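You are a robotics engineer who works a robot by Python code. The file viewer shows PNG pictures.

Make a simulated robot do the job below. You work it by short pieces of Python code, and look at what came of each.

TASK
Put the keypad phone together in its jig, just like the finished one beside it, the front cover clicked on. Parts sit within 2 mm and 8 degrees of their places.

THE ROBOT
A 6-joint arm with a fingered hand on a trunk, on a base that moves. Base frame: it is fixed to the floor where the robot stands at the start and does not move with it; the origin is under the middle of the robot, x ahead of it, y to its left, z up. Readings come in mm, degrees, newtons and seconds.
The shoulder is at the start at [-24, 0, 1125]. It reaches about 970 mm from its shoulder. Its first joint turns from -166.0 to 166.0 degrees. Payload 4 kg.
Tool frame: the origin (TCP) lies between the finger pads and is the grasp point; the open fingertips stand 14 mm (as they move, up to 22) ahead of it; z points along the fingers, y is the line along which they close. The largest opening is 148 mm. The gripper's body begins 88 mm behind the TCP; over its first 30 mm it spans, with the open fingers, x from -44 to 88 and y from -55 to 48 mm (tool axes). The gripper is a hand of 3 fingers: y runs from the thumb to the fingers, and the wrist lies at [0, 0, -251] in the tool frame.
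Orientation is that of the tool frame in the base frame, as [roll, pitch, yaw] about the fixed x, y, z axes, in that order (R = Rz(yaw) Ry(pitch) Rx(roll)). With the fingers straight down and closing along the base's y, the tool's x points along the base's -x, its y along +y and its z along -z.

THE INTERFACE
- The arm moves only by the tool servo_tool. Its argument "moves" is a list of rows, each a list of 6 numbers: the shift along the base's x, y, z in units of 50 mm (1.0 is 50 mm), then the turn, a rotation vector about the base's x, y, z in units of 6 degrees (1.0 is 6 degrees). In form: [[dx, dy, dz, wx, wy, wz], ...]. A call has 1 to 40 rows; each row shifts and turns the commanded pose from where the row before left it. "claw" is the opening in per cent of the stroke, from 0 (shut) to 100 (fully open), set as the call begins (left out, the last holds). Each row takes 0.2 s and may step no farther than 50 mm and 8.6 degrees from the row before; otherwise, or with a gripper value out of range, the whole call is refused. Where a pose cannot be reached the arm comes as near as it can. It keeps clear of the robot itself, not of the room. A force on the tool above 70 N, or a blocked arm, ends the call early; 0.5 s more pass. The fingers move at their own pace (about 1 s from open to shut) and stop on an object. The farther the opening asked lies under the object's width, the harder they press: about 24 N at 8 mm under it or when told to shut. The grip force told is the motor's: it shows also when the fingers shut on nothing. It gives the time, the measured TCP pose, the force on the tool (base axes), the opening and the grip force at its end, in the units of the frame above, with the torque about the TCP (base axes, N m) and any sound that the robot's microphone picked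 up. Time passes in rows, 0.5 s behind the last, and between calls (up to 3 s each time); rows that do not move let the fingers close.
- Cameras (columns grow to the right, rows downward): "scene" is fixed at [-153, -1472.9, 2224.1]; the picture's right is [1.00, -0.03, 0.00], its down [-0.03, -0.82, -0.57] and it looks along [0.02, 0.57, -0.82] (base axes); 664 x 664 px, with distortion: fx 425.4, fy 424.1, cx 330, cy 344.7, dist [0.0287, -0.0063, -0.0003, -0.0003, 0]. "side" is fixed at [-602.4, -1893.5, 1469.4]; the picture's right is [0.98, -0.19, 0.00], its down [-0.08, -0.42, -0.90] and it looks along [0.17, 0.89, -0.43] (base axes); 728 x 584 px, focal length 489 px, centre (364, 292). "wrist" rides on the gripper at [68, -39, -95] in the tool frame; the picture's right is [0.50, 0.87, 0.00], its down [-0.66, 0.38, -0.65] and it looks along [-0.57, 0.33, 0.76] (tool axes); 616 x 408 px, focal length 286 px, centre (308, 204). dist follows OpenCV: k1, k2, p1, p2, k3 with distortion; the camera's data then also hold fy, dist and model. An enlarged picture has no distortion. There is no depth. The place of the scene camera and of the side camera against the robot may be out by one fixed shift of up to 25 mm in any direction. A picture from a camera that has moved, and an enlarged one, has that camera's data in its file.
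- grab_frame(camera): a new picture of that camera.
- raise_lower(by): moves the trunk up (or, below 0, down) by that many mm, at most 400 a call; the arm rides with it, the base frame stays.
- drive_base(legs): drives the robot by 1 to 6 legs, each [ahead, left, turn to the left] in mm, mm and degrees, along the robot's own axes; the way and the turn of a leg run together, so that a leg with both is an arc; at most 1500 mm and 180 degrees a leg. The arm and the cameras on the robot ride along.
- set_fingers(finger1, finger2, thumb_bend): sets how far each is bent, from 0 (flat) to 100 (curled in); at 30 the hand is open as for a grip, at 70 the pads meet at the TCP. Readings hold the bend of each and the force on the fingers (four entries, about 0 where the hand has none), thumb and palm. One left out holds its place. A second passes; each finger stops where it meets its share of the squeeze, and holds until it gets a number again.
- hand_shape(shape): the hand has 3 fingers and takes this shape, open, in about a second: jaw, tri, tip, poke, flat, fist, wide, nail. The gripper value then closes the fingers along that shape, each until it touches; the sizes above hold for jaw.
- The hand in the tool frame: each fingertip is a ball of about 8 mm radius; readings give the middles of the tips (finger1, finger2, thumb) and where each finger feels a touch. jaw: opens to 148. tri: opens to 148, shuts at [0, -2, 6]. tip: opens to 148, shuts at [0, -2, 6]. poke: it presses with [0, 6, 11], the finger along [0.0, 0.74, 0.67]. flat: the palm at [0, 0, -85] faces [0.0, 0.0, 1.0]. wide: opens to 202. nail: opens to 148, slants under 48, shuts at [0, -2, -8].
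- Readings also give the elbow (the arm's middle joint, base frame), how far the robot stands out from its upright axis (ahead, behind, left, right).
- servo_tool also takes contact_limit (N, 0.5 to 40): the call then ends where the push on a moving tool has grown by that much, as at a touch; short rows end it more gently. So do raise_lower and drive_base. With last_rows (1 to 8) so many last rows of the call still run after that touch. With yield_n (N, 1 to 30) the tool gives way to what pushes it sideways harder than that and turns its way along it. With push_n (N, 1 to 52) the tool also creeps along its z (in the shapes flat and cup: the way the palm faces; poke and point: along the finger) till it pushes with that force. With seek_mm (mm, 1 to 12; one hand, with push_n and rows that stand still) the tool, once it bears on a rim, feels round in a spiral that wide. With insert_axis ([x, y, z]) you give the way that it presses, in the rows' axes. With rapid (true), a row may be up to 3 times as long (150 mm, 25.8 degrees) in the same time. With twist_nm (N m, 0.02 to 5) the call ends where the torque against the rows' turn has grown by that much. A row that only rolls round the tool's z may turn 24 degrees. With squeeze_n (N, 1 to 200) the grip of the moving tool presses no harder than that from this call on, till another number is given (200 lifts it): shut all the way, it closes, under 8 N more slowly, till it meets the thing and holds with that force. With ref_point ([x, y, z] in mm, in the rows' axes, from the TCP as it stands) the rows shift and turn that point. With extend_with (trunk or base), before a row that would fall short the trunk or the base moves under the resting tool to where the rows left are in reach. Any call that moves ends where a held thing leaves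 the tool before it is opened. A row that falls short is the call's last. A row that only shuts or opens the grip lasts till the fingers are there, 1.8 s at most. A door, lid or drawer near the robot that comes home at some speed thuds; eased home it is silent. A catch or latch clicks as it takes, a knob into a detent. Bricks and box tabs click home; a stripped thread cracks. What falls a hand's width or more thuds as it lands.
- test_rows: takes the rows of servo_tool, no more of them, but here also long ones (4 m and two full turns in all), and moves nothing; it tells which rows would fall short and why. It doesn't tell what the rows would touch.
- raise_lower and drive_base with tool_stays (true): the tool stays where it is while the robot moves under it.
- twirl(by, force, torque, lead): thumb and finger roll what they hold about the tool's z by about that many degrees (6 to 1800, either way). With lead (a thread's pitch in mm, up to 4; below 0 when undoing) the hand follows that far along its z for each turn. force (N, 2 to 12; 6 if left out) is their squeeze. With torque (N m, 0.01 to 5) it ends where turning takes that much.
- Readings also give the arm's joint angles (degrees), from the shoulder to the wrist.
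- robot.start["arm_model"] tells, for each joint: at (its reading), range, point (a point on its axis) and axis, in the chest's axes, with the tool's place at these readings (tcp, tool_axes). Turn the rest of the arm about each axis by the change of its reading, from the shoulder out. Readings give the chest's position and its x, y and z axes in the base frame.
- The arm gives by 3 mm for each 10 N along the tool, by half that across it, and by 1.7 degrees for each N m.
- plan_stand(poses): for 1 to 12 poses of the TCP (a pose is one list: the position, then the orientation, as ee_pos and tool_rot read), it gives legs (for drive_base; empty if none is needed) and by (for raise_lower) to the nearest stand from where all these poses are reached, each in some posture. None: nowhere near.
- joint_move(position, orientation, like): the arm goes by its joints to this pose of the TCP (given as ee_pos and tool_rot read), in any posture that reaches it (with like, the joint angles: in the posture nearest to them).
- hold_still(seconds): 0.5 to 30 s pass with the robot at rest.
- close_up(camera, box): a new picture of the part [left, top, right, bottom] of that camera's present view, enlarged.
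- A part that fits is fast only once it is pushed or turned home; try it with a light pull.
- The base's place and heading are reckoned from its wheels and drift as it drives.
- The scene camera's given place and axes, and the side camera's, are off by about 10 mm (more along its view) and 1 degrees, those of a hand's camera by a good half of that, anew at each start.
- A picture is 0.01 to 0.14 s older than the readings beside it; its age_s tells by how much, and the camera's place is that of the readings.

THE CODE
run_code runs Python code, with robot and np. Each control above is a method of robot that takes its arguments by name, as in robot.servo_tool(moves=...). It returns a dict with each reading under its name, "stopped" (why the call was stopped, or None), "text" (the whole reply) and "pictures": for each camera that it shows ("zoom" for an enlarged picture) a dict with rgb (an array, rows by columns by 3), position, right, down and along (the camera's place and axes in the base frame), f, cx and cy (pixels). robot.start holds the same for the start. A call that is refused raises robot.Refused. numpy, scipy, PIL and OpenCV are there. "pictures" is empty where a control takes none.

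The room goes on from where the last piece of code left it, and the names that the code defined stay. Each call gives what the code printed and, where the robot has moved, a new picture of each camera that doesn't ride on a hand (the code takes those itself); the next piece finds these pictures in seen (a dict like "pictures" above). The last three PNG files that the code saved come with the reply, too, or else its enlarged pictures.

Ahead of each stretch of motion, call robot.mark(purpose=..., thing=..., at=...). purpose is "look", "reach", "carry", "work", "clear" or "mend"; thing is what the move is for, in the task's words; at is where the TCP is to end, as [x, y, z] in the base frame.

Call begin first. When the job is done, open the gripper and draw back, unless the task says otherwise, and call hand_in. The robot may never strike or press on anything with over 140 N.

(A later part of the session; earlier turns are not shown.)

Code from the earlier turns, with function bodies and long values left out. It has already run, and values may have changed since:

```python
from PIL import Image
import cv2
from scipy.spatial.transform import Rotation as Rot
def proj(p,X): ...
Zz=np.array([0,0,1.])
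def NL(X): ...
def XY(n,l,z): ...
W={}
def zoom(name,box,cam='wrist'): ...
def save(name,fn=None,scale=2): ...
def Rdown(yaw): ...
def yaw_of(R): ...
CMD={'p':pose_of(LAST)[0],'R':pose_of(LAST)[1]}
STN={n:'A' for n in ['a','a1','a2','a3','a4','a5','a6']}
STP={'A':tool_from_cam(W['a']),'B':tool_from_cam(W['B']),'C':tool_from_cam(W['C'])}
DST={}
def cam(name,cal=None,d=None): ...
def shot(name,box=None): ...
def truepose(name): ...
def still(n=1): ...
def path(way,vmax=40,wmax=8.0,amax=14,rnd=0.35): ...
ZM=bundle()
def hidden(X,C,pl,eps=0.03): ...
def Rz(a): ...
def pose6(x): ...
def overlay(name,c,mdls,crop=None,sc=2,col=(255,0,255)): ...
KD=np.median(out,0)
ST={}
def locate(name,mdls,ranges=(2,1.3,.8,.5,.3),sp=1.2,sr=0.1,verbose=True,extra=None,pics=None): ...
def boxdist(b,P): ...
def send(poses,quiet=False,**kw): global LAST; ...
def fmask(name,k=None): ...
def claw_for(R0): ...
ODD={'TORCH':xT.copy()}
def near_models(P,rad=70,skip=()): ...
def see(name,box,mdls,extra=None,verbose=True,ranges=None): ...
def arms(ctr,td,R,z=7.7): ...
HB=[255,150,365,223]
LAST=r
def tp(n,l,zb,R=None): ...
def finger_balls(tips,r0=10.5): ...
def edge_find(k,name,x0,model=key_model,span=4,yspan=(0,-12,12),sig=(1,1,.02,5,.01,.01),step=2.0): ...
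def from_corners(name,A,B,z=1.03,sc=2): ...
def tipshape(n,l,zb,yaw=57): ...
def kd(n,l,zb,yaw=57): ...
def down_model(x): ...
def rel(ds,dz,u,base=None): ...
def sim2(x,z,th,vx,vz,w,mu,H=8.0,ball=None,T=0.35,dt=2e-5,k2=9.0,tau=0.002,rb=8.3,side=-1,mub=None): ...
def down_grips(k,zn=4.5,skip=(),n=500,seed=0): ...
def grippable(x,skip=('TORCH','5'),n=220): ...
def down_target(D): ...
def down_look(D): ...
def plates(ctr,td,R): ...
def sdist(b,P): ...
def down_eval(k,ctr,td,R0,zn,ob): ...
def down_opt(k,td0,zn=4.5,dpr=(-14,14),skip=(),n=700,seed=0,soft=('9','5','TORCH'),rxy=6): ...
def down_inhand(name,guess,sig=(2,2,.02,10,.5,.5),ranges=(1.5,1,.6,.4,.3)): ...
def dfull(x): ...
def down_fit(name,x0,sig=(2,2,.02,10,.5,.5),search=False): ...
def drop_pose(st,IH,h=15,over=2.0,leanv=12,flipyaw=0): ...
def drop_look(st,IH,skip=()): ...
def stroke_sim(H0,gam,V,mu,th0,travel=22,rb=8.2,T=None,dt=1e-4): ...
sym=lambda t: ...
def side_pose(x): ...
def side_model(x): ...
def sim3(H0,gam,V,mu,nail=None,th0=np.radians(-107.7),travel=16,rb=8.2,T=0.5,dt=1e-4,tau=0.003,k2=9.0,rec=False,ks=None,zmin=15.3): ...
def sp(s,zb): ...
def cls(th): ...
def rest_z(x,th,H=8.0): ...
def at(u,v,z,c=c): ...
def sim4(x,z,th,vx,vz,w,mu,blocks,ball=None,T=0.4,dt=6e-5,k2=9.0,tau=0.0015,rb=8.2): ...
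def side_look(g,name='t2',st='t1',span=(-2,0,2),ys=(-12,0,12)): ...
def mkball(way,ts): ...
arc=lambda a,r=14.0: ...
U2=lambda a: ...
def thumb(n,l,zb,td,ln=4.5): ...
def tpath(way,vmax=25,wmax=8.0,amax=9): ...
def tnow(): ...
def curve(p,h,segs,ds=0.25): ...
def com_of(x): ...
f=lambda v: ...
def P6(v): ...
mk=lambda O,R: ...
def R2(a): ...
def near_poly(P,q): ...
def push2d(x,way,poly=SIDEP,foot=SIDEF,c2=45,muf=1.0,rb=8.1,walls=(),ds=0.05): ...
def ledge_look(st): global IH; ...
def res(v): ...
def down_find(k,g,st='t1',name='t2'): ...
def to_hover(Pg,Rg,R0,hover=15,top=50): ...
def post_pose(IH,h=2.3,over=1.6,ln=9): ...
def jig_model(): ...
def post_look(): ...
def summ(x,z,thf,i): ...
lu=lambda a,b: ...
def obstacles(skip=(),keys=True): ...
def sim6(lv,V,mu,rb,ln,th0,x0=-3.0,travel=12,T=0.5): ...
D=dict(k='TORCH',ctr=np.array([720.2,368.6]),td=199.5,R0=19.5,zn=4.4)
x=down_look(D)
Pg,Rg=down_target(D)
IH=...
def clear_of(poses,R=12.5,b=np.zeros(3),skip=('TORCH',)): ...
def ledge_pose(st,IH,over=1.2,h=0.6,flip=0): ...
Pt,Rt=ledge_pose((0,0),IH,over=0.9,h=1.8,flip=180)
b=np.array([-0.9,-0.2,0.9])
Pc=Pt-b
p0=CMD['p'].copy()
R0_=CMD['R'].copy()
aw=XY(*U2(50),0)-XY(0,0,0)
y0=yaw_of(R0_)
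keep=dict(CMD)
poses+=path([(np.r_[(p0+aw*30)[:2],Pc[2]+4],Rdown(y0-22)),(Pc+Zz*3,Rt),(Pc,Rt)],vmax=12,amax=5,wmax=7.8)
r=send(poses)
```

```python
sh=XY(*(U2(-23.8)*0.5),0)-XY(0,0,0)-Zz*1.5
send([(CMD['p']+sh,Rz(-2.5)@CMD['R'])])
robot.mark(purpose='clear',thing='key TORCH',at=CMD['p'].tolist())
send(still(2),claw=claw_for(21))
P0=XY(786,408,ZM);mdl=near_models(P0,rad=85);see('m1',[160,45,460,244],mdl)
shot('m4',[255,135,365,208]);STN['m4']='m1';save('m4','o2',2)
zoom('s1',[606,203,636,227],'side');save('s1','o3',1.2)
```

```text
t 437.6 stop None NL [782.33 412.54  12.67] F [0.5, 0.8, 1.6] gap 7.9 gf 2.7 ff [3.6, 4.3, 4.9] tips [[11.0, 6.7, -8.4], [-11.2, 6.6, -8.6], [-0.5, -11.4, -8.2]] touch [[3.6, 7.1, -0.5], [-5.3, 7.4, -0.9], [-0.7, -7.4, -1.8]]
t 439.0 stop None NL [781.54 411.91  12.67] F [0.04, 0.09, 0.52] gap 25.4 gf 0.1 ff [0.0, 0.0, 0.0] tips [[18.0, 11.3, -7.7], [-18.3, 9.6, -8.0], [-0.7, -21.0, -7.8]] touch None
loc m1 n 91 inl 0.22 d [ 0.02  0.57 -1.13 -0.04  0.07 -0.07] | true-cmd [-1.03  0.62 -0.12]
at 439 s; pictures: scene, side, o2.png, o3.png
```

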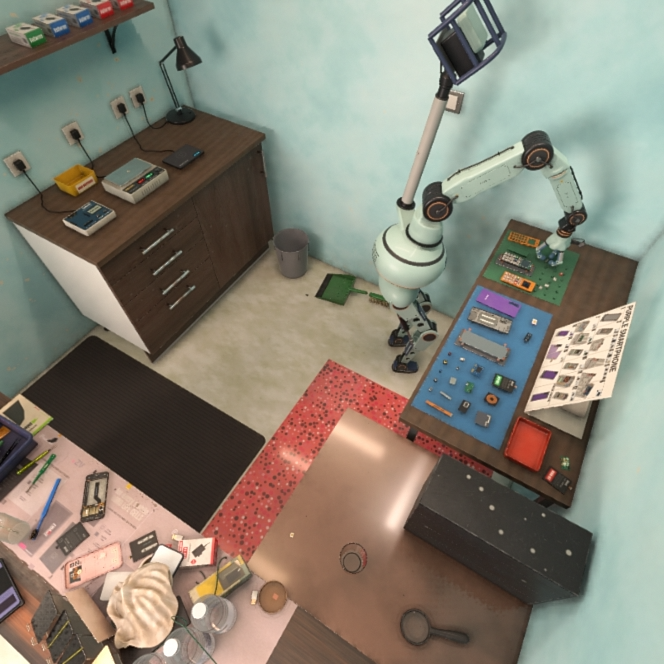

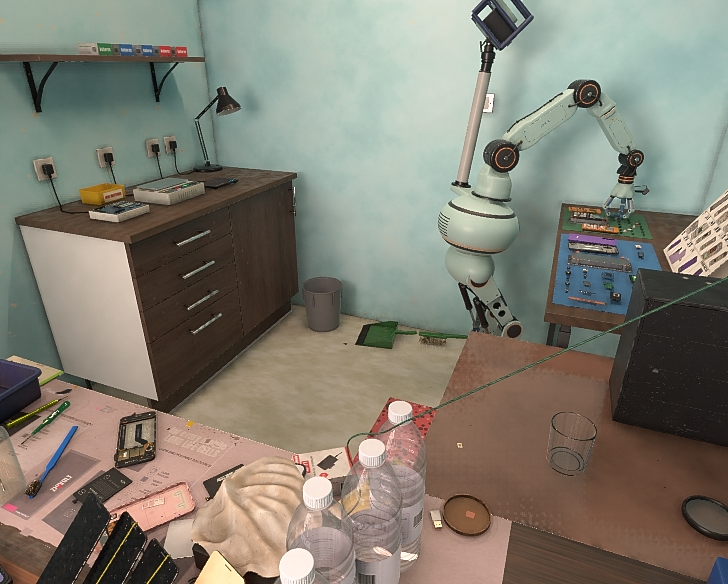

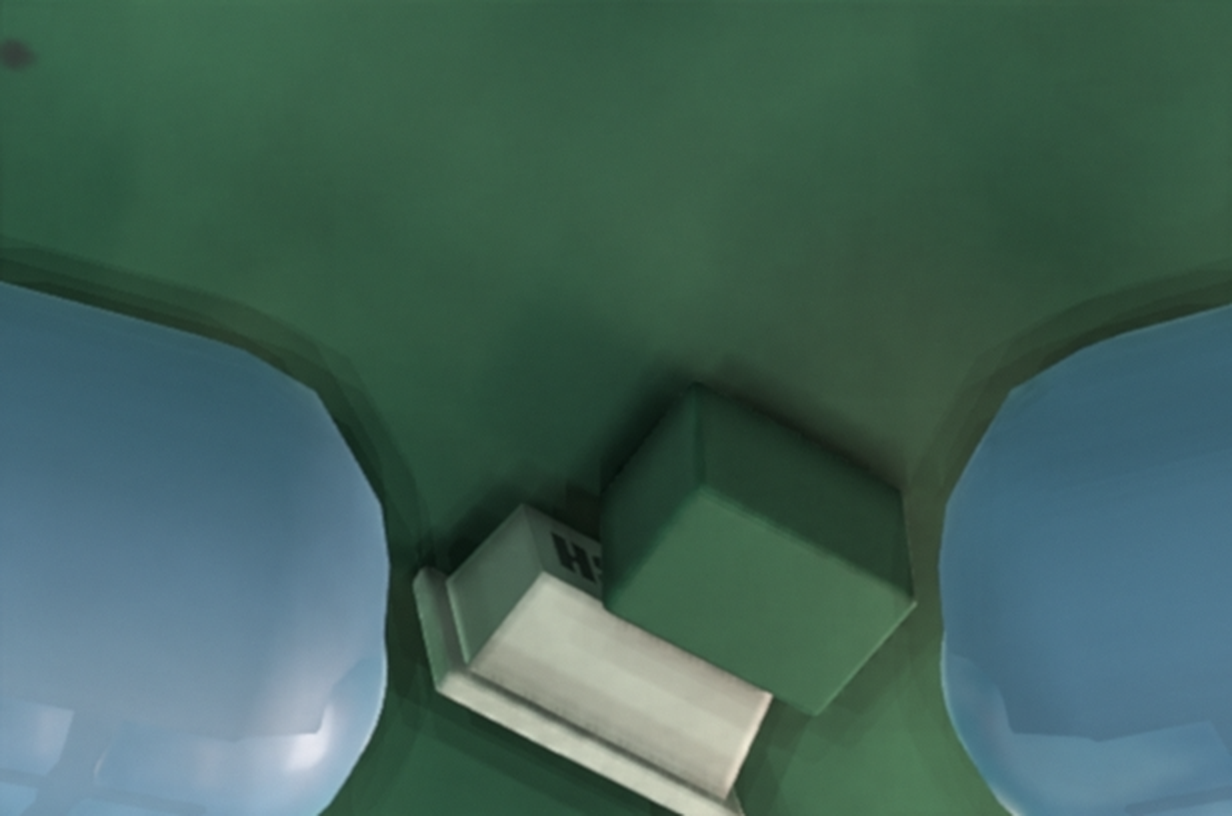

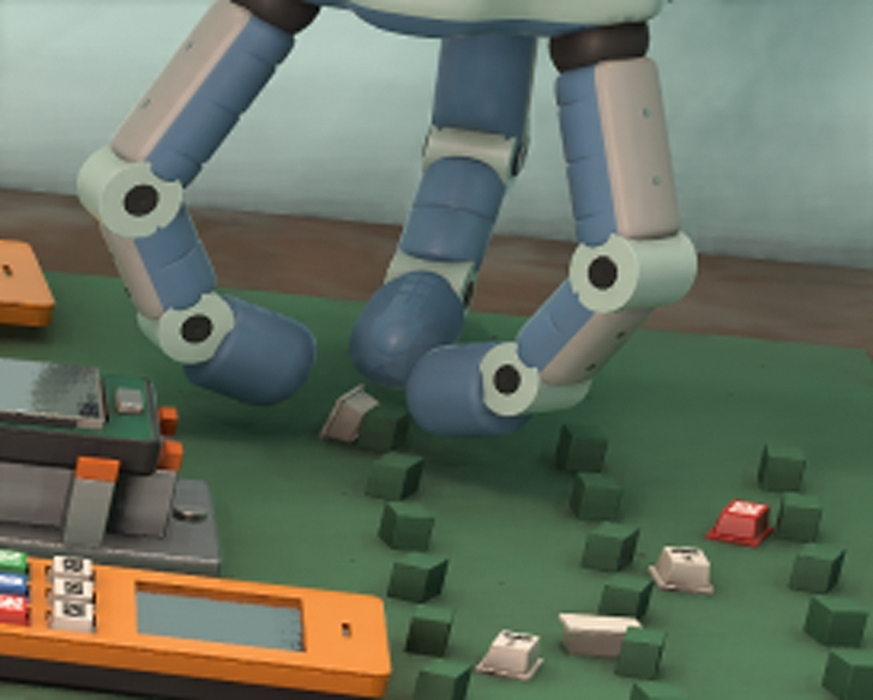

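```python
def side_fit(g,name,tilts=(0,9,18),span=(-1,0,1),ys=(-5,0,5)):
    m=cv2.dilate(fmask(name),np.ones((5,5),np.uint8));best=None
    for tl in tilts:
      for da in span:
        for dl in span:
          for dy in ys:
            p=np.array(g[:2])+U2(g[2])*(da-(tl-18)*0.12)+U2(g[2]+90)*dl
            x,info=fit_edges_m(side_model,np.r_[p,g[2]+dy,tl,0,1],[2,2,10,8,.02,1e-4],[(name,cam(name),m)],ranges=(1.0,.6,.3),step=.7)
            s_=info['inl']*info['n']
            if best is None or s_>best[0]: best=(s_,x,info)
    x,info=fit_edges_m(side_model,best[1],[2,2,10,8,.02,1e-4],[(name,cam(name),m)],ranges=(.4,.3),step=.35)
    O,R=side_pose(x);E=NL(O+R@[-KD[0],0,KD[2]])-[0,0,ZM];print('side',x.round(2),info['inl'],info['n'],'top edge',E.round(2))
    Image.fromarray(overlay(name,cam(name),[side_model(x)],sc=1.5)).save('o2.png');return x,E
shot('m4',[255,150,365,223]);STN['m4']='m1'
s=ST[(0,0)];XS,E=side_fit([*(s[:2]-U2(s[2])*11.2),s[2]],'m4',tilts=(10,18))
print(NL(truepose('m1')[0])-[0,0,ZM],(XS[:2]-s[:2])@U2(s[2]),(XS[:2]-s[:2])@U2(s[2]+90))
```

```text
side [777.18 414.77 -20.88  14.93  -0.01   1.  ] 0.82 317 top edge [779.73 413.8   10.22]
[781.89 411.99  11.53] -11.248321042224989 1.810455041793431
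at 439 s; pictures: o2.png
```

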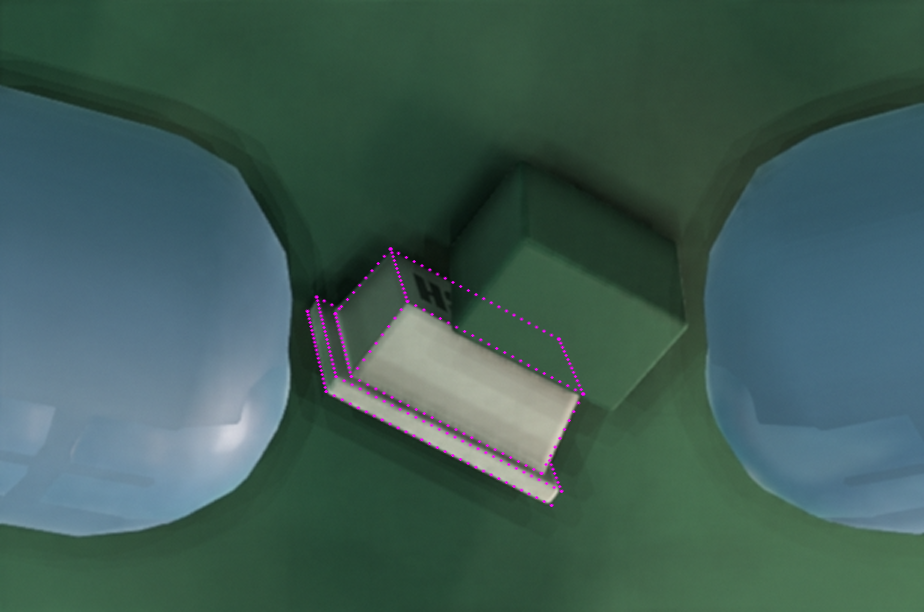

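```python
hdK=XS[2]+180;uK=U2(hdK);uw=XY(*uK,0)-XY(0,0,0)
NT=np.array([0.866*16.1,0.5*16.1,0.0])
def hookR(hd,ln=17,off=120): 
    uw=XY(*U2(hd),0)-XY(0,0,0);return Rot.from_rotvec(np.cross(Zz,uw)*np.radians(ln)).as_matrix()@Rdown(hd-180+off+237)
Rh=hookR(hdK);HBI=np.array([-0.9,0.2,0.5])
def hook(s,z): return XY(*(E[:2]+uK*s),ZM+z)-Rh@NT-HBI,Rh
print(NL(hook(-7.5,10)[0])-[0,0,ZM],clear_of([hook(-7.5,9),hook(6,9)],R=21,b=HBI,skip=('TORCH','st(0, 0)')))
robot.mark(purpose='mend',thing='key TORCH: hook it upright',at=hook(-7.5,8)[0].tolist())
R0_=CMD['R'].copy();t0_=CMD['p']+R0_@NT;t1_=hook(-7.5,11)[0]+Rh@NT;rv=Rot.from_matrix(Rh@R0_.T).as_rotvec();print(np.degrees(np.linalg.norm(rv)),NL(t0_)-[0,0,ZM])
poses=[]
for f,up in ((0.15,2),(0.38,3.5),(0.62,3.5),(0.85,2),(1,0)):
    Rm=Rot.from_rotvec(rv*f).as_matrix()@R0_;poses.append((t0_+(t1_-t0_)*f+Zz*up-Rm@NT,Rm))
print(clear_of(poses,R=21,b=HBI))
send(poses)
def sidepic(nm): 
    p=zoom(nm,[604,205,632,227],'side');return p
sidepic('sA');save('sA','o3',1.3)
P0=XY(786,408,ZM);mdl=near_models(P0,rad=85)+[side_model(XS)];see('m1',[160,45,460,244],mdl);P,R=truepose('m1');q=NL(P+R@NT)-[0,0,ZM];print('nail',q,(q[:2]-E[:2])@uK,(q[:2]-E[:2])@U2(hdK+90))
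Image.fromarray(overlay('m1',cam('m1'),mdl,sc=2)).save('o1.png')
```

```text
[773.21 416.94   4.79] (np.float64(1.1), 'mat', 1)
31.000215724781444 [794.1  400.28  11.65]
(np.float64(3.1), 'mat', 4)
t 440.6 stop None NL [773.99 416.19   4.47] F [-0.1, 1.0, -0.1] gap 25.4 gf 0.1 ff [0.0, 0.0, 0.1] tips [[18.0, 11.3, -7.7], [-18.3, 9.6, -8.0], [-0.7, -21.0, -7.8]] touch None
loc m1 n 174 inl 0.36 d [ 0.97  0.96 -0.79  0.28  0.09 -0.01] | true-cmd [-0.11  0.89  1.04]
nail [787.06 412.17  11.46] -7.431149836519355 -1.0860722964261007
at 441 s; pictures: scene, side, o3.png, o1.png
```

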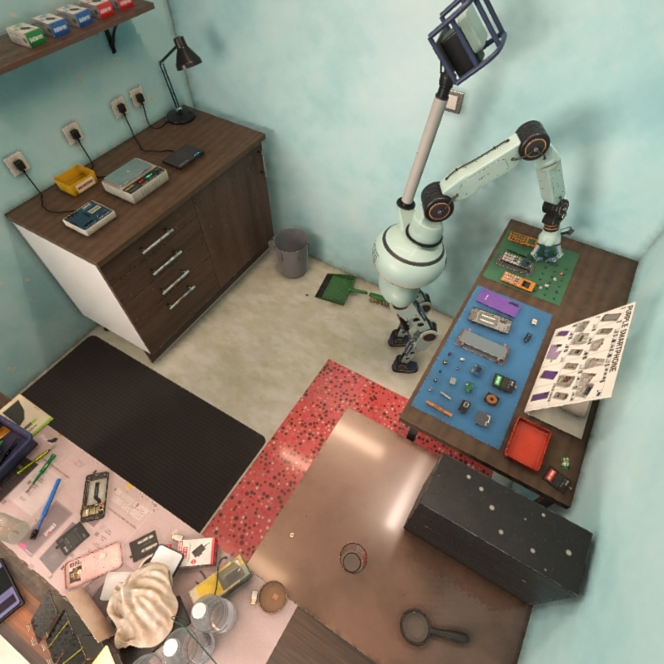

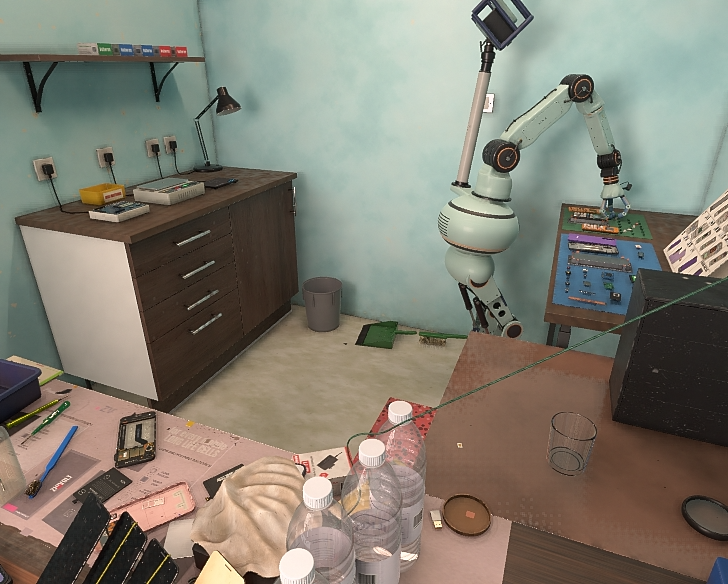

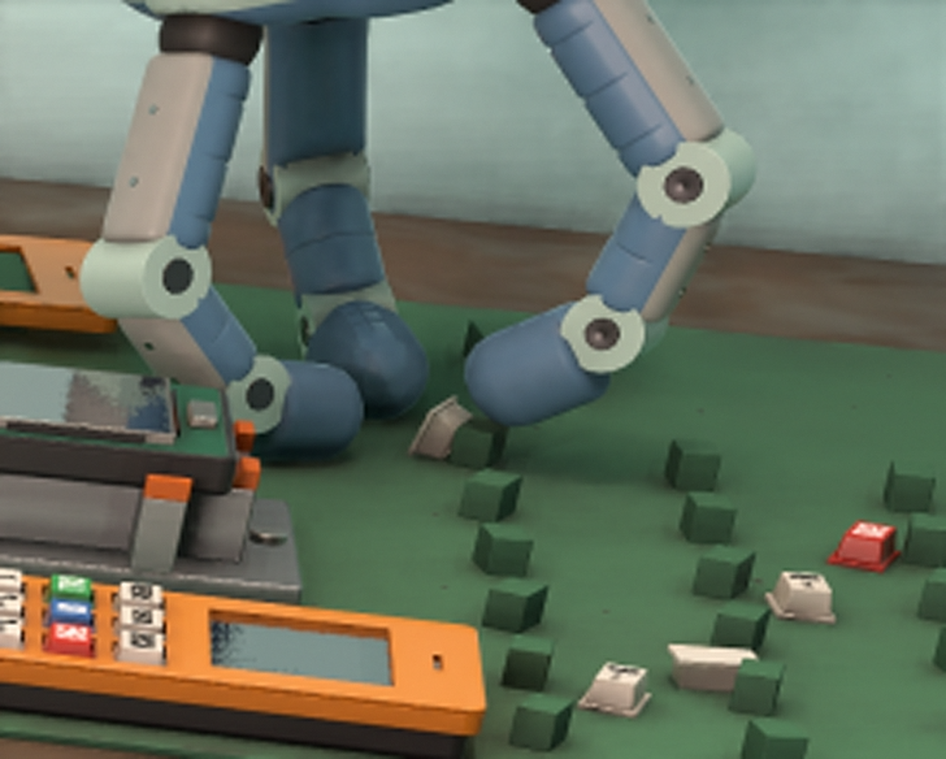

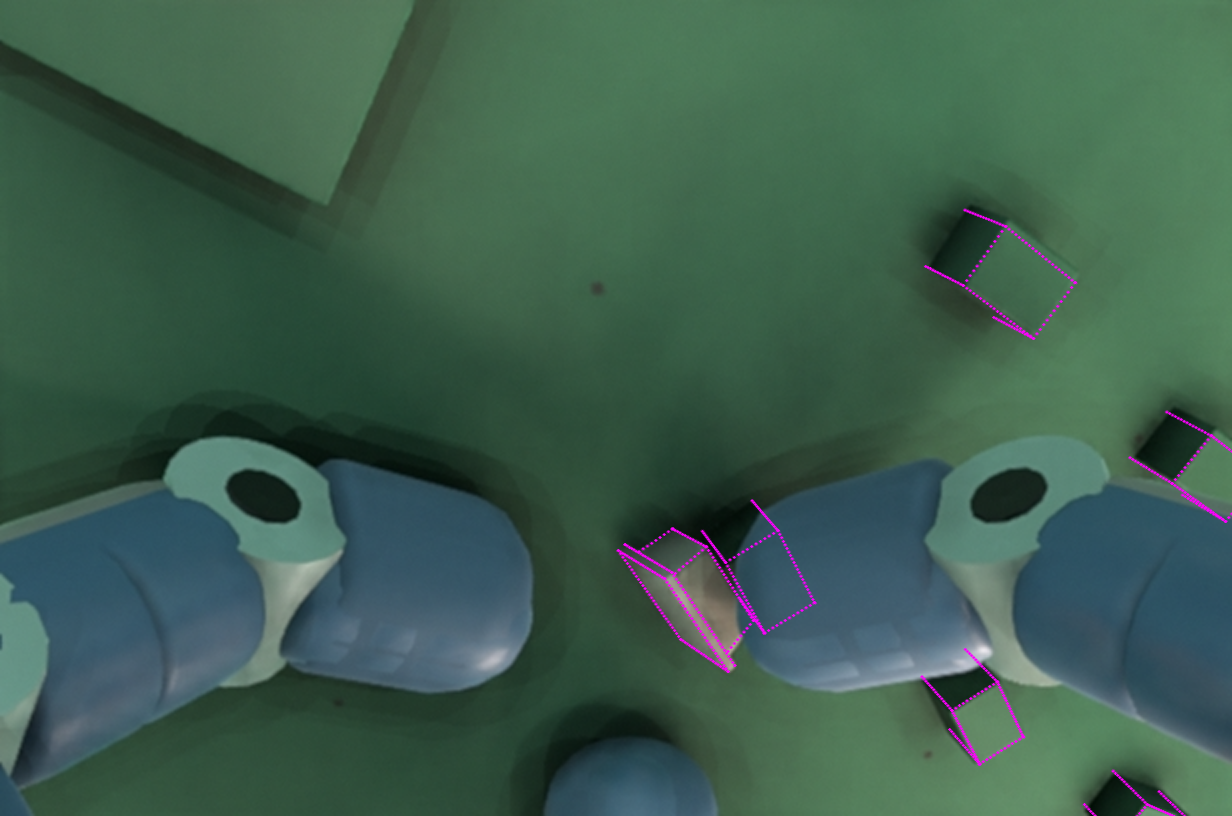

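```python
p0=CMD['p'].copy();lat=XY(*U2(hdK+90),0)-XY(0,0,0)
r=send([(p0+lat*0.8*min(1,i/2)-Zz*h,Rh) for i,h in enumerate((1.2,2.2,3.0,3.6,4.2),1)],contact_limit=1.5)
print(r['text'][:200])
sidepic('sB');save('sB','o3',1.3)
see('m1',[160,45,460,244],mdl);P,R=truepose('m1');q=NL(P+R@NT)-[0,0,ZM];print('nail',q,(q[:2]-E[:2])@uK,(q[:2]-E[:2])@U2(hdK+90))
def side_shift(a,b,box):
    A=W[a]['rgb'].astype(np.float32).mean(2);B=W[b]['rgb'].astype(np.float32).mean(2);x0,y0,x1,y1=box
    m=np.zeros(A.shape,np.uint8);m[y0:y1,x0:x1]=1;wm=np.eye(2,3,dtype=np.float32)
    rr=cv2.matchTemplate(B,A[y0:y1,x0:x1],cv2.TM_CCOEFF_NORMED);_,mx,_,lc=cv2.minMaxLoc(rr);i,j=lc[1],lc[0]
    f=lambda u,v,w:0.5*(u-w)/(u-2*v+w);return np.array([j+f(*rr[i,j-1:j+2])-x0,i+f(*rr[i-1:i+2,j])-y0]),mx
KB=(425,225,500,285);print(side_shift('sA','sB',KB),side_shift('sA','sB',(20,20,200,250)))
```

```text
t 442.0 stop stopped in row 5: the force on the tool changed by as much as was asked; the commanded pose now lies on the row's line, as far along as the tool got NL [772.47 416.51   4.07] F [-0.2, 0.2, 0.5] gap 25.5 gf 0.1 ff [0.0, 0.2, 0.2] tips [[18.0, 11.3, -7.7], [-18.3, 9.6, -8.0], [-0.7, -21.0, -7.8]] touch None
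t: 442.0
ee_pos: [874.1, -73.6, 855.8]
tool_rot: [171.3, -14.6, -22.6]
contact_force: [-0.2, 0.2, 0.5]
moment: [0.03, 0.0, 0.04]
finger_gap: 25.5
gripper_force: 0.1
shape: nail
bend: [68.0, 68.0, 56.0
loc m1 n 176 inl 0.36 d [-0.26  1.53  0.63  0.28  0.08 -0.06] | true-cmd [-0.33  0.42  0.47]
nail [786.38 411.19   9.16] -7.14436322597462 0.06912072738171288
(array([-3.98,  8.43], dtype=float32), 0.9837983250617981) (array([-3.35,  6.88], dtype=float32), 0.951278805732727)
at 442 s; pictures: scene, side, o3.png
```

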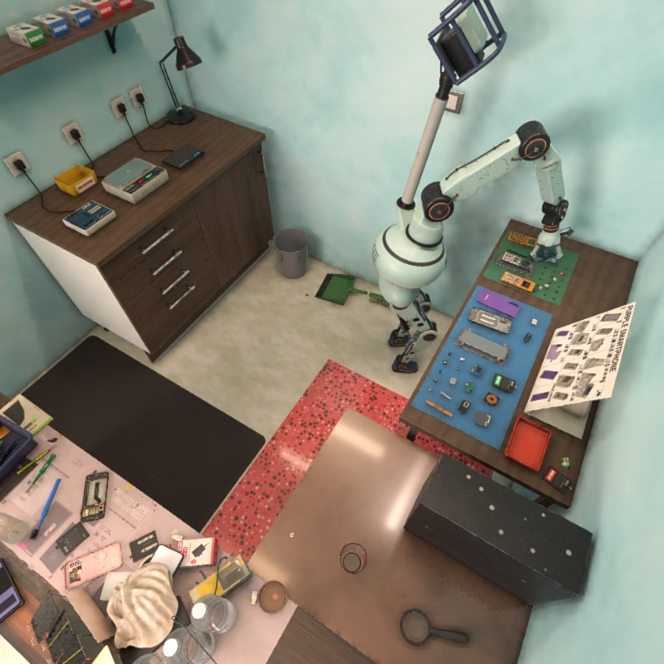

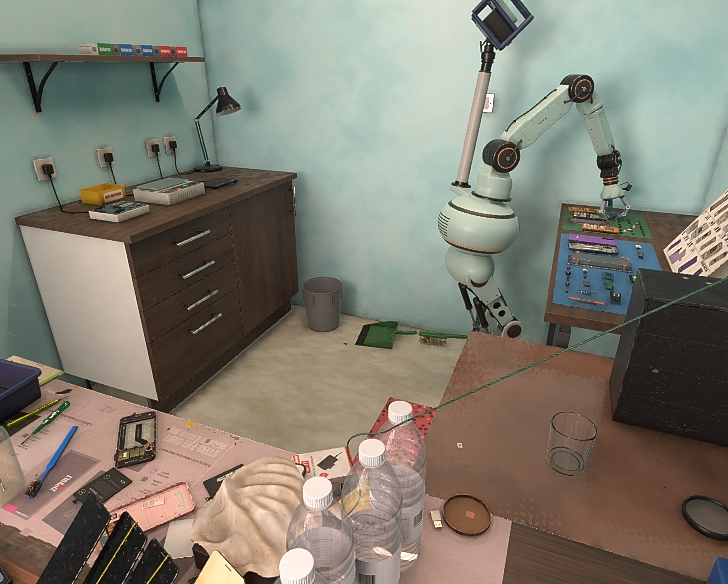

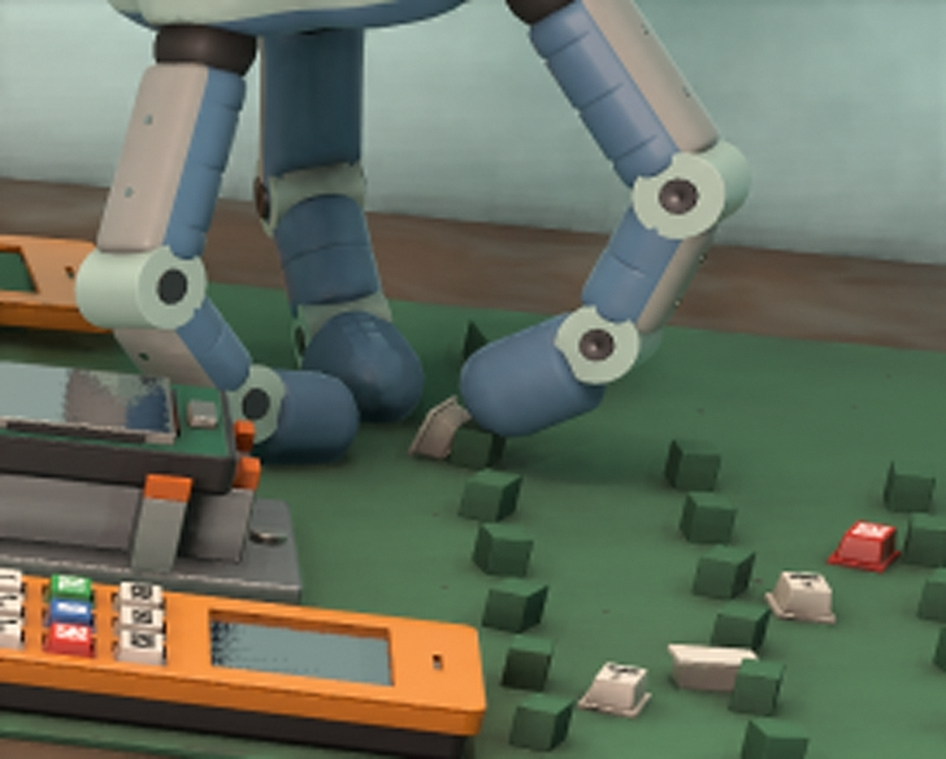

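```python
p=W['sB'];cs_=dict(position=np.array(p['position']),right=np.array(p['right']),down=np.array(p['down']),along=np.array(p['along']),f=p['f'],cx=p['cx'],cy=p['cy'],rgb=p['rgb'])
mds=near_models(XY(806,368,ZM),rad=75)
im=p['rgb'].astype(np.float32)
# register the side picture on the stands: shift that puts the model's edges on strong gradients
g=cv2.GaussianBlur(im,(0,0),1.0);gx=np.stack([cv2.Sobel(g[...,i],cv2.CV_32F,1,0) for i in range(3)],-1);gy=np.stack([cv2.Sobel(g[...,i],cv2.CV_32F,0,1) for i in range(3)],-1)
Us=[];Ns=[]
for O,R,segs,sol in mds:
    Cl=R.T@(cs_['position']-O)
    for a,b in segs:
        Xl=a+(b-a)*np.linspace(.15,.85,7)[:,None];v=np.ones(7,bool)
        for pl in sol: v&=~hidden(Xl,Cl,pl)
        uv=proj(cs_,O+Xl@R.T);t=uv[-1]-uv[0];t/=np.linalg.norm(t)+1e-9;Us+=list(uv[v]);Ns+=[[t[1],-t[0]]]*v.sum()
Us=np.array(Us);Ns=np.array(Ns)
def score(d,GX=gx,GY=gy):
    u=(Us+d).astype(np.float32);a=cv2.remap(GX,u[None,:,0],u[None,:,1],cv2.INTER_LINEAR)[0];b=cv2.remap(GY,u[None,:,0],u[None,:,1],cv2.INTER_LINEAR)[0]
    return np.minimum(np.linalg.norm(a*Ns[:,:1]+b*Ns[:,1:],axis=1),60).mean()
sc=[(score(np.array([i,j])),i,j) for i in np.arange(-260,260,3.) for j in np.arange(-260,260,3.)];_,i,j=max(sc)
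sc=[(score(np.array([i+a,j+b])),i+a,j+b) for a in np.arange(-3,3,.25) for b in np.arange(-3,3,.25)];print(max(sc));SREG=np.array(max(sc)[1:])
cs_['cx']+=SREG[0];cs_['cy']+=SREG[1]
P,R=truepose('m1');out=overlay('sB',cs_,mds+[side_model(XS)],sc=4)
for t_ in LAST['fingertips']:
    uv=proj(cs_,P+R@np.array(t_))[0];rr=8*cs_['f']/((P-cs_['position'])@cs_['along']);cv2.circle(out,(int(uv[0]*4+1.5),int(uv[1]*4+1.5)),int(rr*4),(255,255,0),1)
uv=proj(cs_,P+R@NT)[0];cv2.circle(out,(int(uv[0]*4+1.5),int(uv[1]*4+1.5)),4,(255,0,0),-1);print(rr/8)
Image.fromarray(out[800:1700,700:2000]).save('o1.png')
```

```text
(np.float64(45.794815802321914), np.float64(-65.0), np.float64(39.75))
3.673199417837897
at 442 s; pictures: o1.png
```

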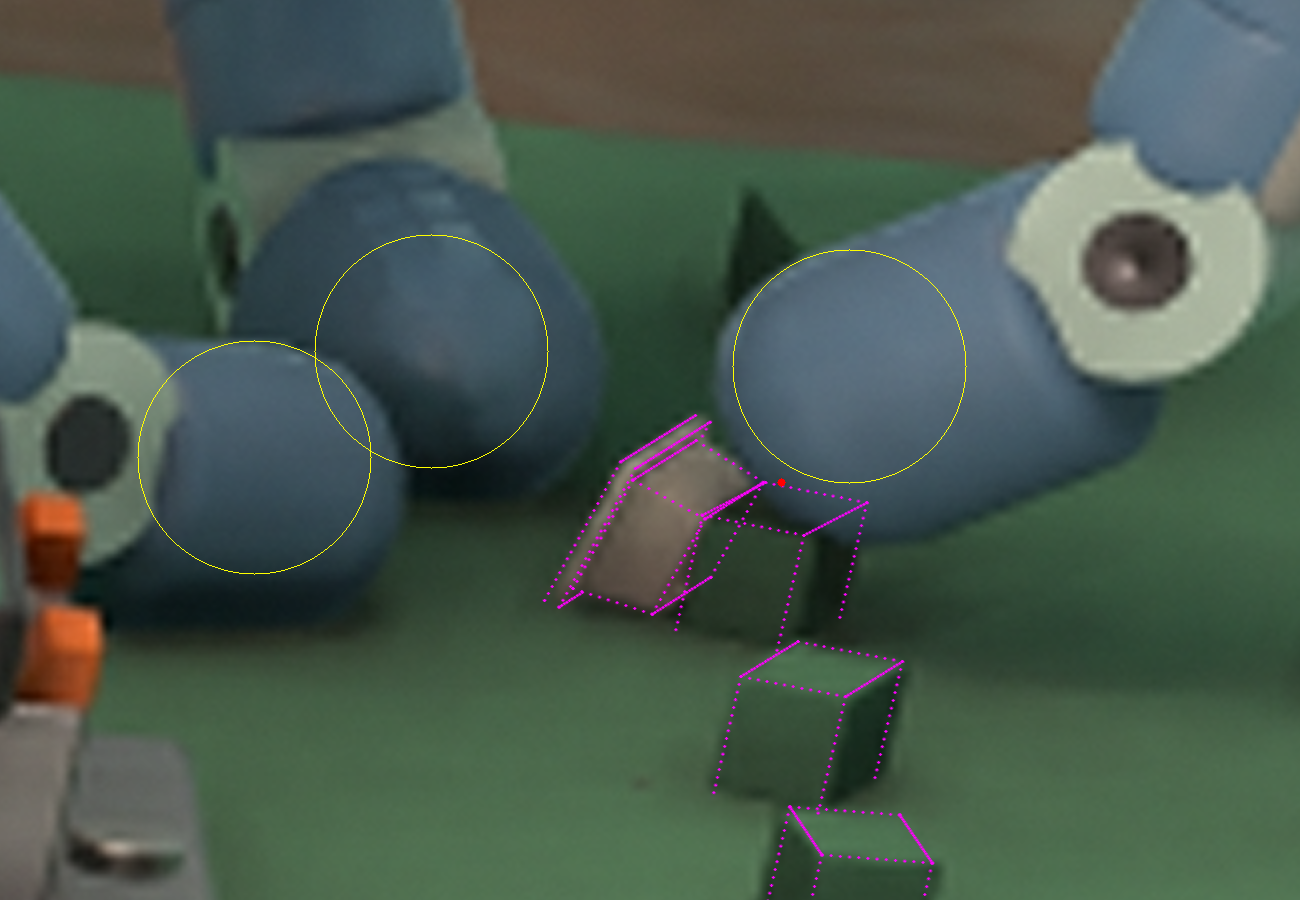

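```python
def side_over(nm,P,R,crop,fn,extra=()):
    p=W[nm];c_=dict(position=np.array(p['position']),right=np.array(p['right']),down=np.array(p['down']),along=np.array(p['along']),f=p['f'],cx=p['cx'],cy=p['cy'],rgb=p['rgb'])
    g=cv2.GaussianBlur(p['rgb'].astype(np.float32),(0,0),1.0);GX=np.stack([cv2.Sobel(g[...,i],cv2.CV_32F,1,0) for i in range(3)],-1);GY=np.stack([cv2.Sobel(g[...,i],cv2.CV_32F,0,1) for i in range(3)],-1)
    global Us,Ns
    Us=[];Ns=[]
    for O,Rr,segs,sol in mds:
        Cl=Rr.T@(c_['position']-O)
        for a,b in segs:
            Xl=a+(b-a)*np.linspace(.15,.85,7)[:,None];v=np.ones(7,bool)
            for pl in sol: v&=~hidden(Xl,Cl,pl)
            uv=proj(c_,O+Xl@Rr.T);t=uv[-1]-uv[0];t/=np.linalg.norm(t)+1e-9;Us+=list(uv[v]);Ns+=[[t[1],-t[0]]]*v.sum()
    Us=np.array(Us);Ns=np.array(Ns)
    best=max((score(SREG+[a,b],GX,GY),a,b) for a in np.arange(-5,5,.25) for b in np.arange(-5,5,.25));print(best);c_['cx']+=SREG[0]+best[1];c_['cy']+=SREG[1]+best[2]
    out=overlay(nm,c_,list(mds)+list(extra),sc=4)
    for t_ in p['tips']:
        uv=proj(c_,P+R@np.array(t_))[0];rr=8*c_['f']/((P-c_['position'])@c_['along']);cv2.circle(out,(int(uv[0]*4+1.5),int(uv[1]*4+1.5)),int(rr*4),(255,255,0),1)
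    uv=proj(c_,P)[0]*4;Image.fromarray(out[int(uv[1])-500:int(uv[1])+350,int(uv[0])-600:int(uv[0])+700]).save(fn);return c_
c_=side_over('s1',XY(781.89,411.99,ZM+12.3),W['s1']['pose'][1],None,'o1.png',[side_model(XS)])
```

```text
(np.float64(46.9962596033266), np.float64(0.5), np.float64(0.0))
at 442 s; pictures: o1.png
```

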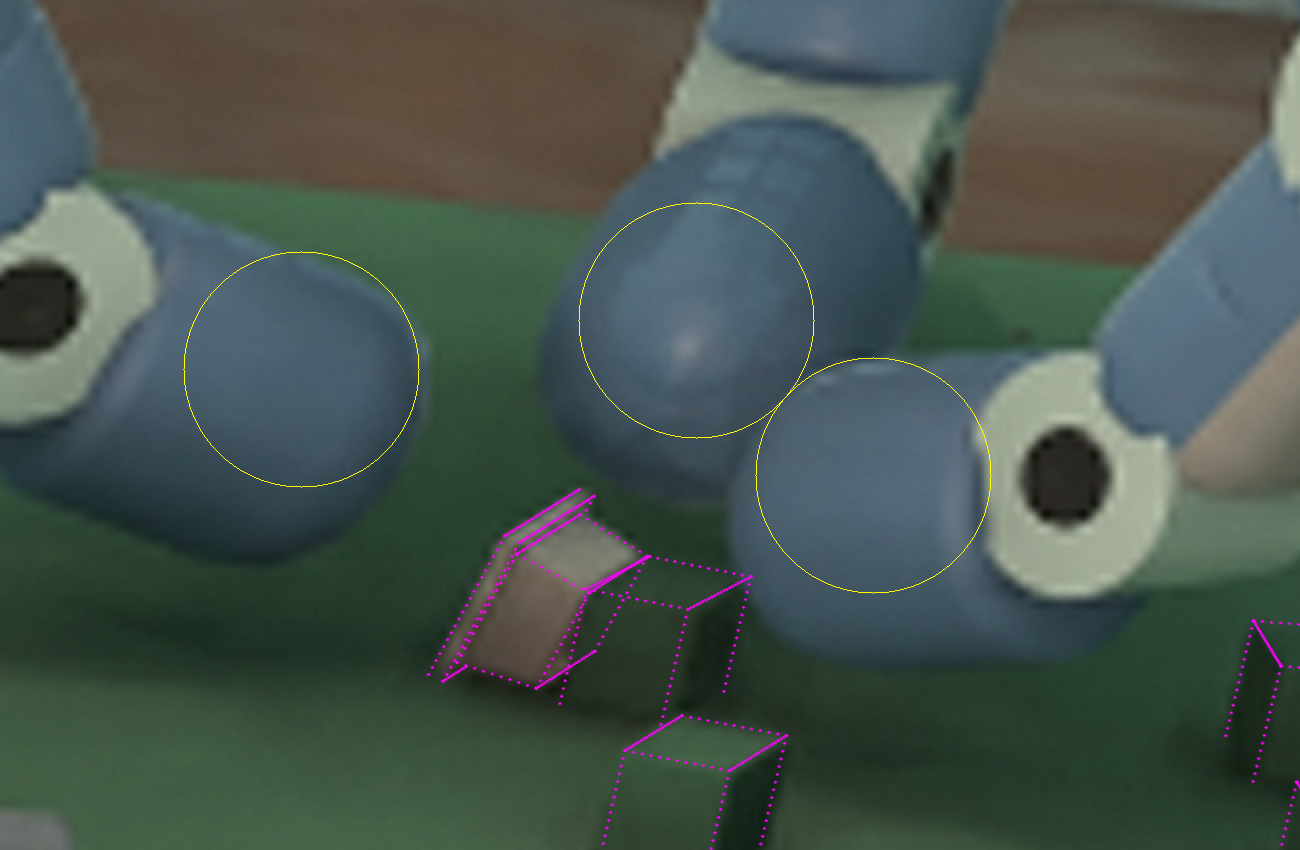

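```python
def hk(ds,dz=0,base=None): return ((CMD['p'] if base is None else base)+uw*ds+Zz*dz,CMD['R'])
robot.mark(purpose='mend',thing='key TORCH: hook it upright',at=hk(14)[0].tolist())
send([hk(3),hk(6.5),hk(9),hk(10)])
def hook_look(nm,prev):
    sidepic(nm);print('side shift',side_shift(prev,nm,KB),side_shift(prev,nm,(20,20,200,250)))
    mdl=near_models(XY(786,408,ZM),rad=85);see('m1',[160,45,460,244],mdl);P,R=truepose('m1');q=NL(P+R@NT)-[0,0,ZM];print('nail',q,'s',(q[:2]-E[:2])@uK,'lat',(q[:2]-E[:2])@U2(hdK+90))
    shot('m4',[285,150,375,210]);STN['m4']='m1';Image.fromarray(overlay('m4',cam('m4'),[side_model(XS)],sc=1.6)).save('o1.png')
    Image.fromarray(W[nm]['rgb'][230:400,230:450]).resize((880,680),Image.LANCZOS).save('o3.png')
hook_look('sC','sB')
```

```text
t 443.0 stop None NL [764.5  419.8    3.97] F [0.4, -0.3, 1.1] gap 25.6 gf 0.1 ff [0.9, 0.0, 0.0] tips [[18.0, 11.3, -7.7], [-18.3, 9.6, -8.0], [-0.7, -21.0, -7.8]] touch [[15.2, 6.0, -0.7], None, None]
Traceback (most recent call last):
  File "code330", line 9, in <module>
    hook_look('sC','sB')
    ~~~~~~~~~^^^^^^^^^^^
  File "code330", line 5, in hook_look
    sidepic(nm);print('side shift',side_shift(prev,nm,KB),side_shift(prev,nm,(20,20,200,250)))
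                                                          ~~~~~~~~~~^^^^^^^^^^^^^^^^^^^^^^^^^
  File "code327", line 10, in side_shift
    f=lambda u,v,w:0.5*(u-w)/(u-2*v+w);return np.array([j+f(*rr[i,j-1:j+2])-x0,i+f(*rr[i-1:i+2,j])-y0]),mx
                                                          ~^^^^^^^^^^^^^^^^
TypeError: side_shift.<locals>.<lambda>() missing 3 required positional arguments: 'u', 'v', and 'w'
at 443 s; pictures: scene, side, 1066_zoom.png
```

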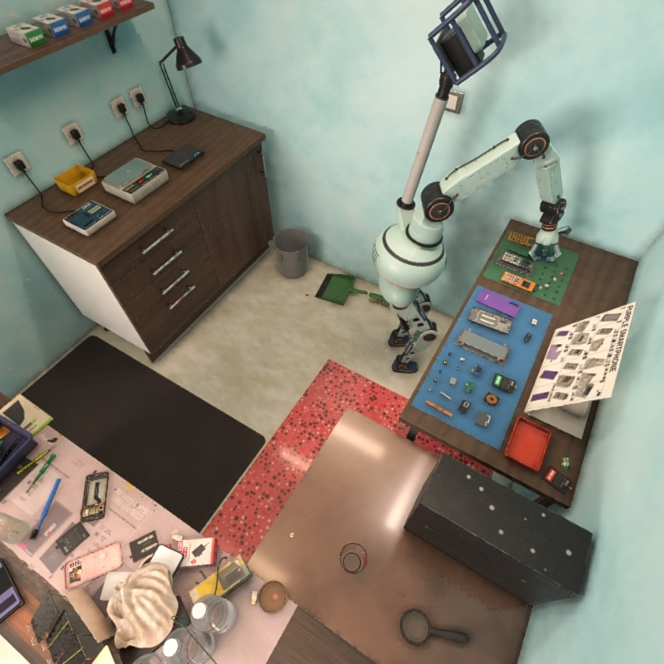

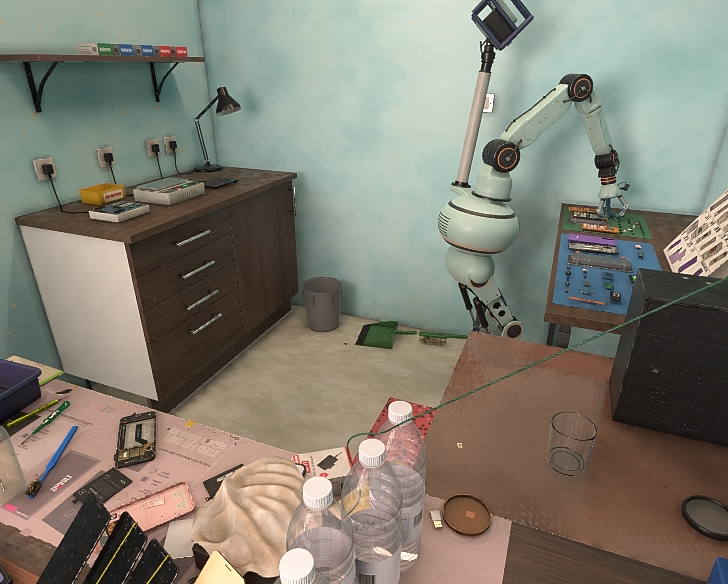

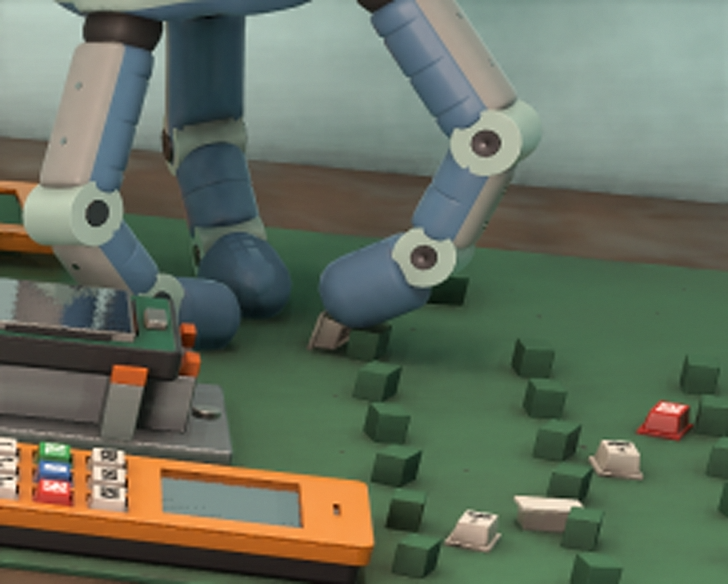

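```python
import time, inspect
sidepic('sD')
mdl=near_models(XY(786,408,ZM),rad=85);see('m1',[160,45,460,244],mdl);P,R=truepose('m1');q=NL(P+R@NT)-[0,0,ZM];print('nail',q,'s',(q[:2]-E[:2])@uK,'lat',(q[:2]-E[:2])@U2(hdK+90))
shot('m4',[285,150,375,210]);STN['m4']='m1';Image.fromarray(overlay('m4',cam('m4'),[side_model(XS)],sc=1.6)).save('o1.png')
Image.fromarray(W['sD']['rgb']).save('o3.png')
Image.fromarray(W['m1']['rgb']).save('o2.png')
print(XS,E,hdK,KD,NT)
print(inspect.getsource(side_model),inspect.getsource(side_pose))
```

```text
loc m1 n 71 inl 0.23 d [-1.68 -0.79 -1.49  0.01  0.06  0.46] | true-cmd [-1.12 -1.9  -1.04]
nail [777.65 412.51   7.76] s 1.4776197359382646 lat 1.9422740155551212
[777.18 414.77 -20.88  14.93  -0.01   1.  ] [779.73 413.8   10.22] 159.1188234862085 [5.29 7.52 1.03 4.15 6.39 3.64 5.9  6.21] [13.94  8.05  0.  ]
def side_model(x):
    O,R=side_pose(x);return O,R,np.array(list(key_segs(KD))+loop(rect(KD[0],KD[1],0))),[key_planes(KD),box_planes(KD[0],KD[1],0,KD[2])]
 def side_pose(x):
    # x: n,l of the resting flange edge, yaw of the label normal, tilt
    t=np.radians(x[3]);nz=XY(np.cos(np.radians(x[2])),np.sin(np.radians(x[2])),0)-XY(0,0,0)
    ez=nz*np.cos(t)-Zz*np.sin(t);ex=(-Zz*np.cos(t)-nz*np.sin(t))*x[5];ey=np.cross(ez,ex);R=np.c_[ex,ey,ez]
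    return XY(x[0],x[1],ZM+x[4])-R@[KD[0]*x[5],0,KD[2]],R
at 443 s; pictures: o1.png, o3.png, o2.png
```

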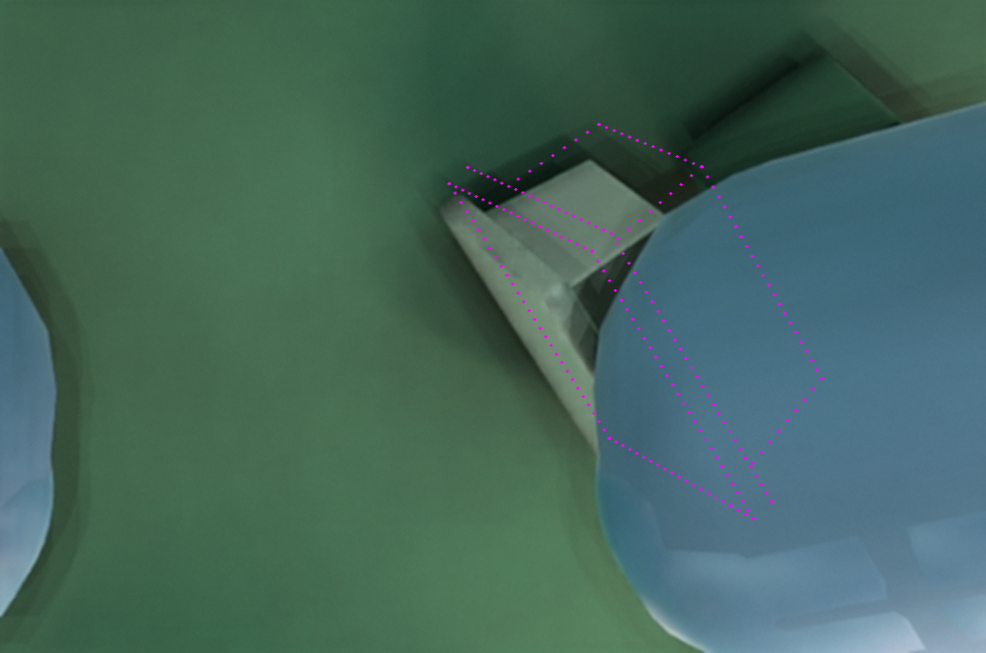

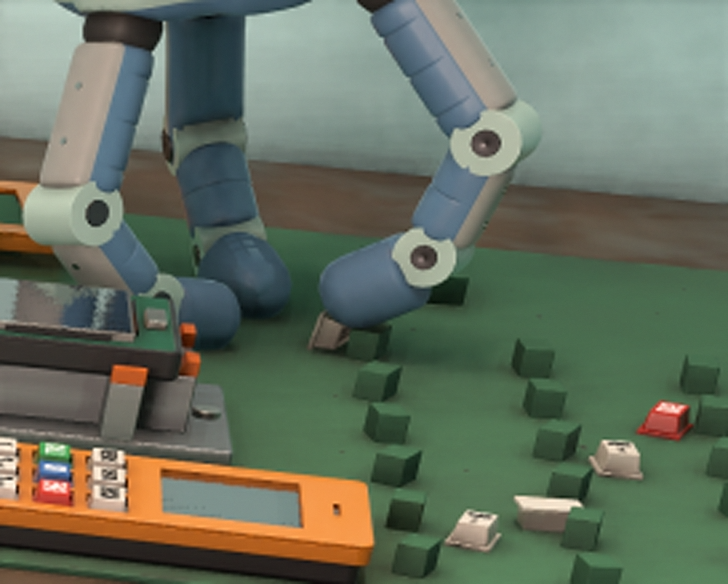

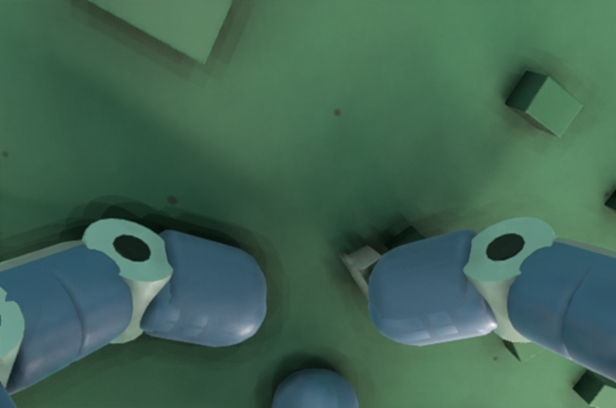

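```python
shot('m1')
mdl=near_models(XY(786,408,ZM),rad=100)
best=[]
e=W['m1']['cmd'][0]+HBI-STP['m1'][0];print(e)
for dx in (-1,0,1):
  for dy in (-1,0,1):
    for dz in (-1,0,1):
        DST['m1']=np.r_[e+[dx,dy,dz],0,0,0]
        info=locate('m1',mdl,extra=None,verbose=False,ranges=(1.2,.8,.5),sp=0.8)
        best.append((info['inl'],info['n'],DST['m1'].copy()))
best.sort(key=lambda t:-t[0])
for b in best[:6]: print(b, STP['m1'][0]+b[2][:3]-CMD['p'])
DST['m1']=best[0][2]
Image.fromarray(overlay('m1',cam('m1'),mdl,sc=2)).save('o1.png')
```

```text
[-1.46  1.31  0.05]
(0.31, 238, array([-1.36, -0.1 , -0.71, -0.03,  0.02,  0.21])) [-0.8  -1.21 -0.26]
(0.3, 239, array([-1.3 ,  0.13, -0.45,  0.01,  0.04,  0.18])) [-0.73 -0.98  0.  ]
(0.29, 248, array([-1.25,  0.26, -0.31,  0.04,  0.02,  0.18])) [-0.69 -0.86  0.13]
(0.29, 249, array([-1.19,  0.77,  0.3 ,  0.11,  0.05,  0.17])) [-0.62 -0.35  0.75]
(0.28, 260, array([-1.1 ,  0.07, -0.51,  0.04,  0.05,  0.09])) [-0.53 -1.05 -0.06]
(0.28, 265, array([-0.83,  0.44, -0.13,  0.11,  0.04, -0.04])) [-0.27 -0.67  0.32]
at 443 s; pictures: o1.png
```

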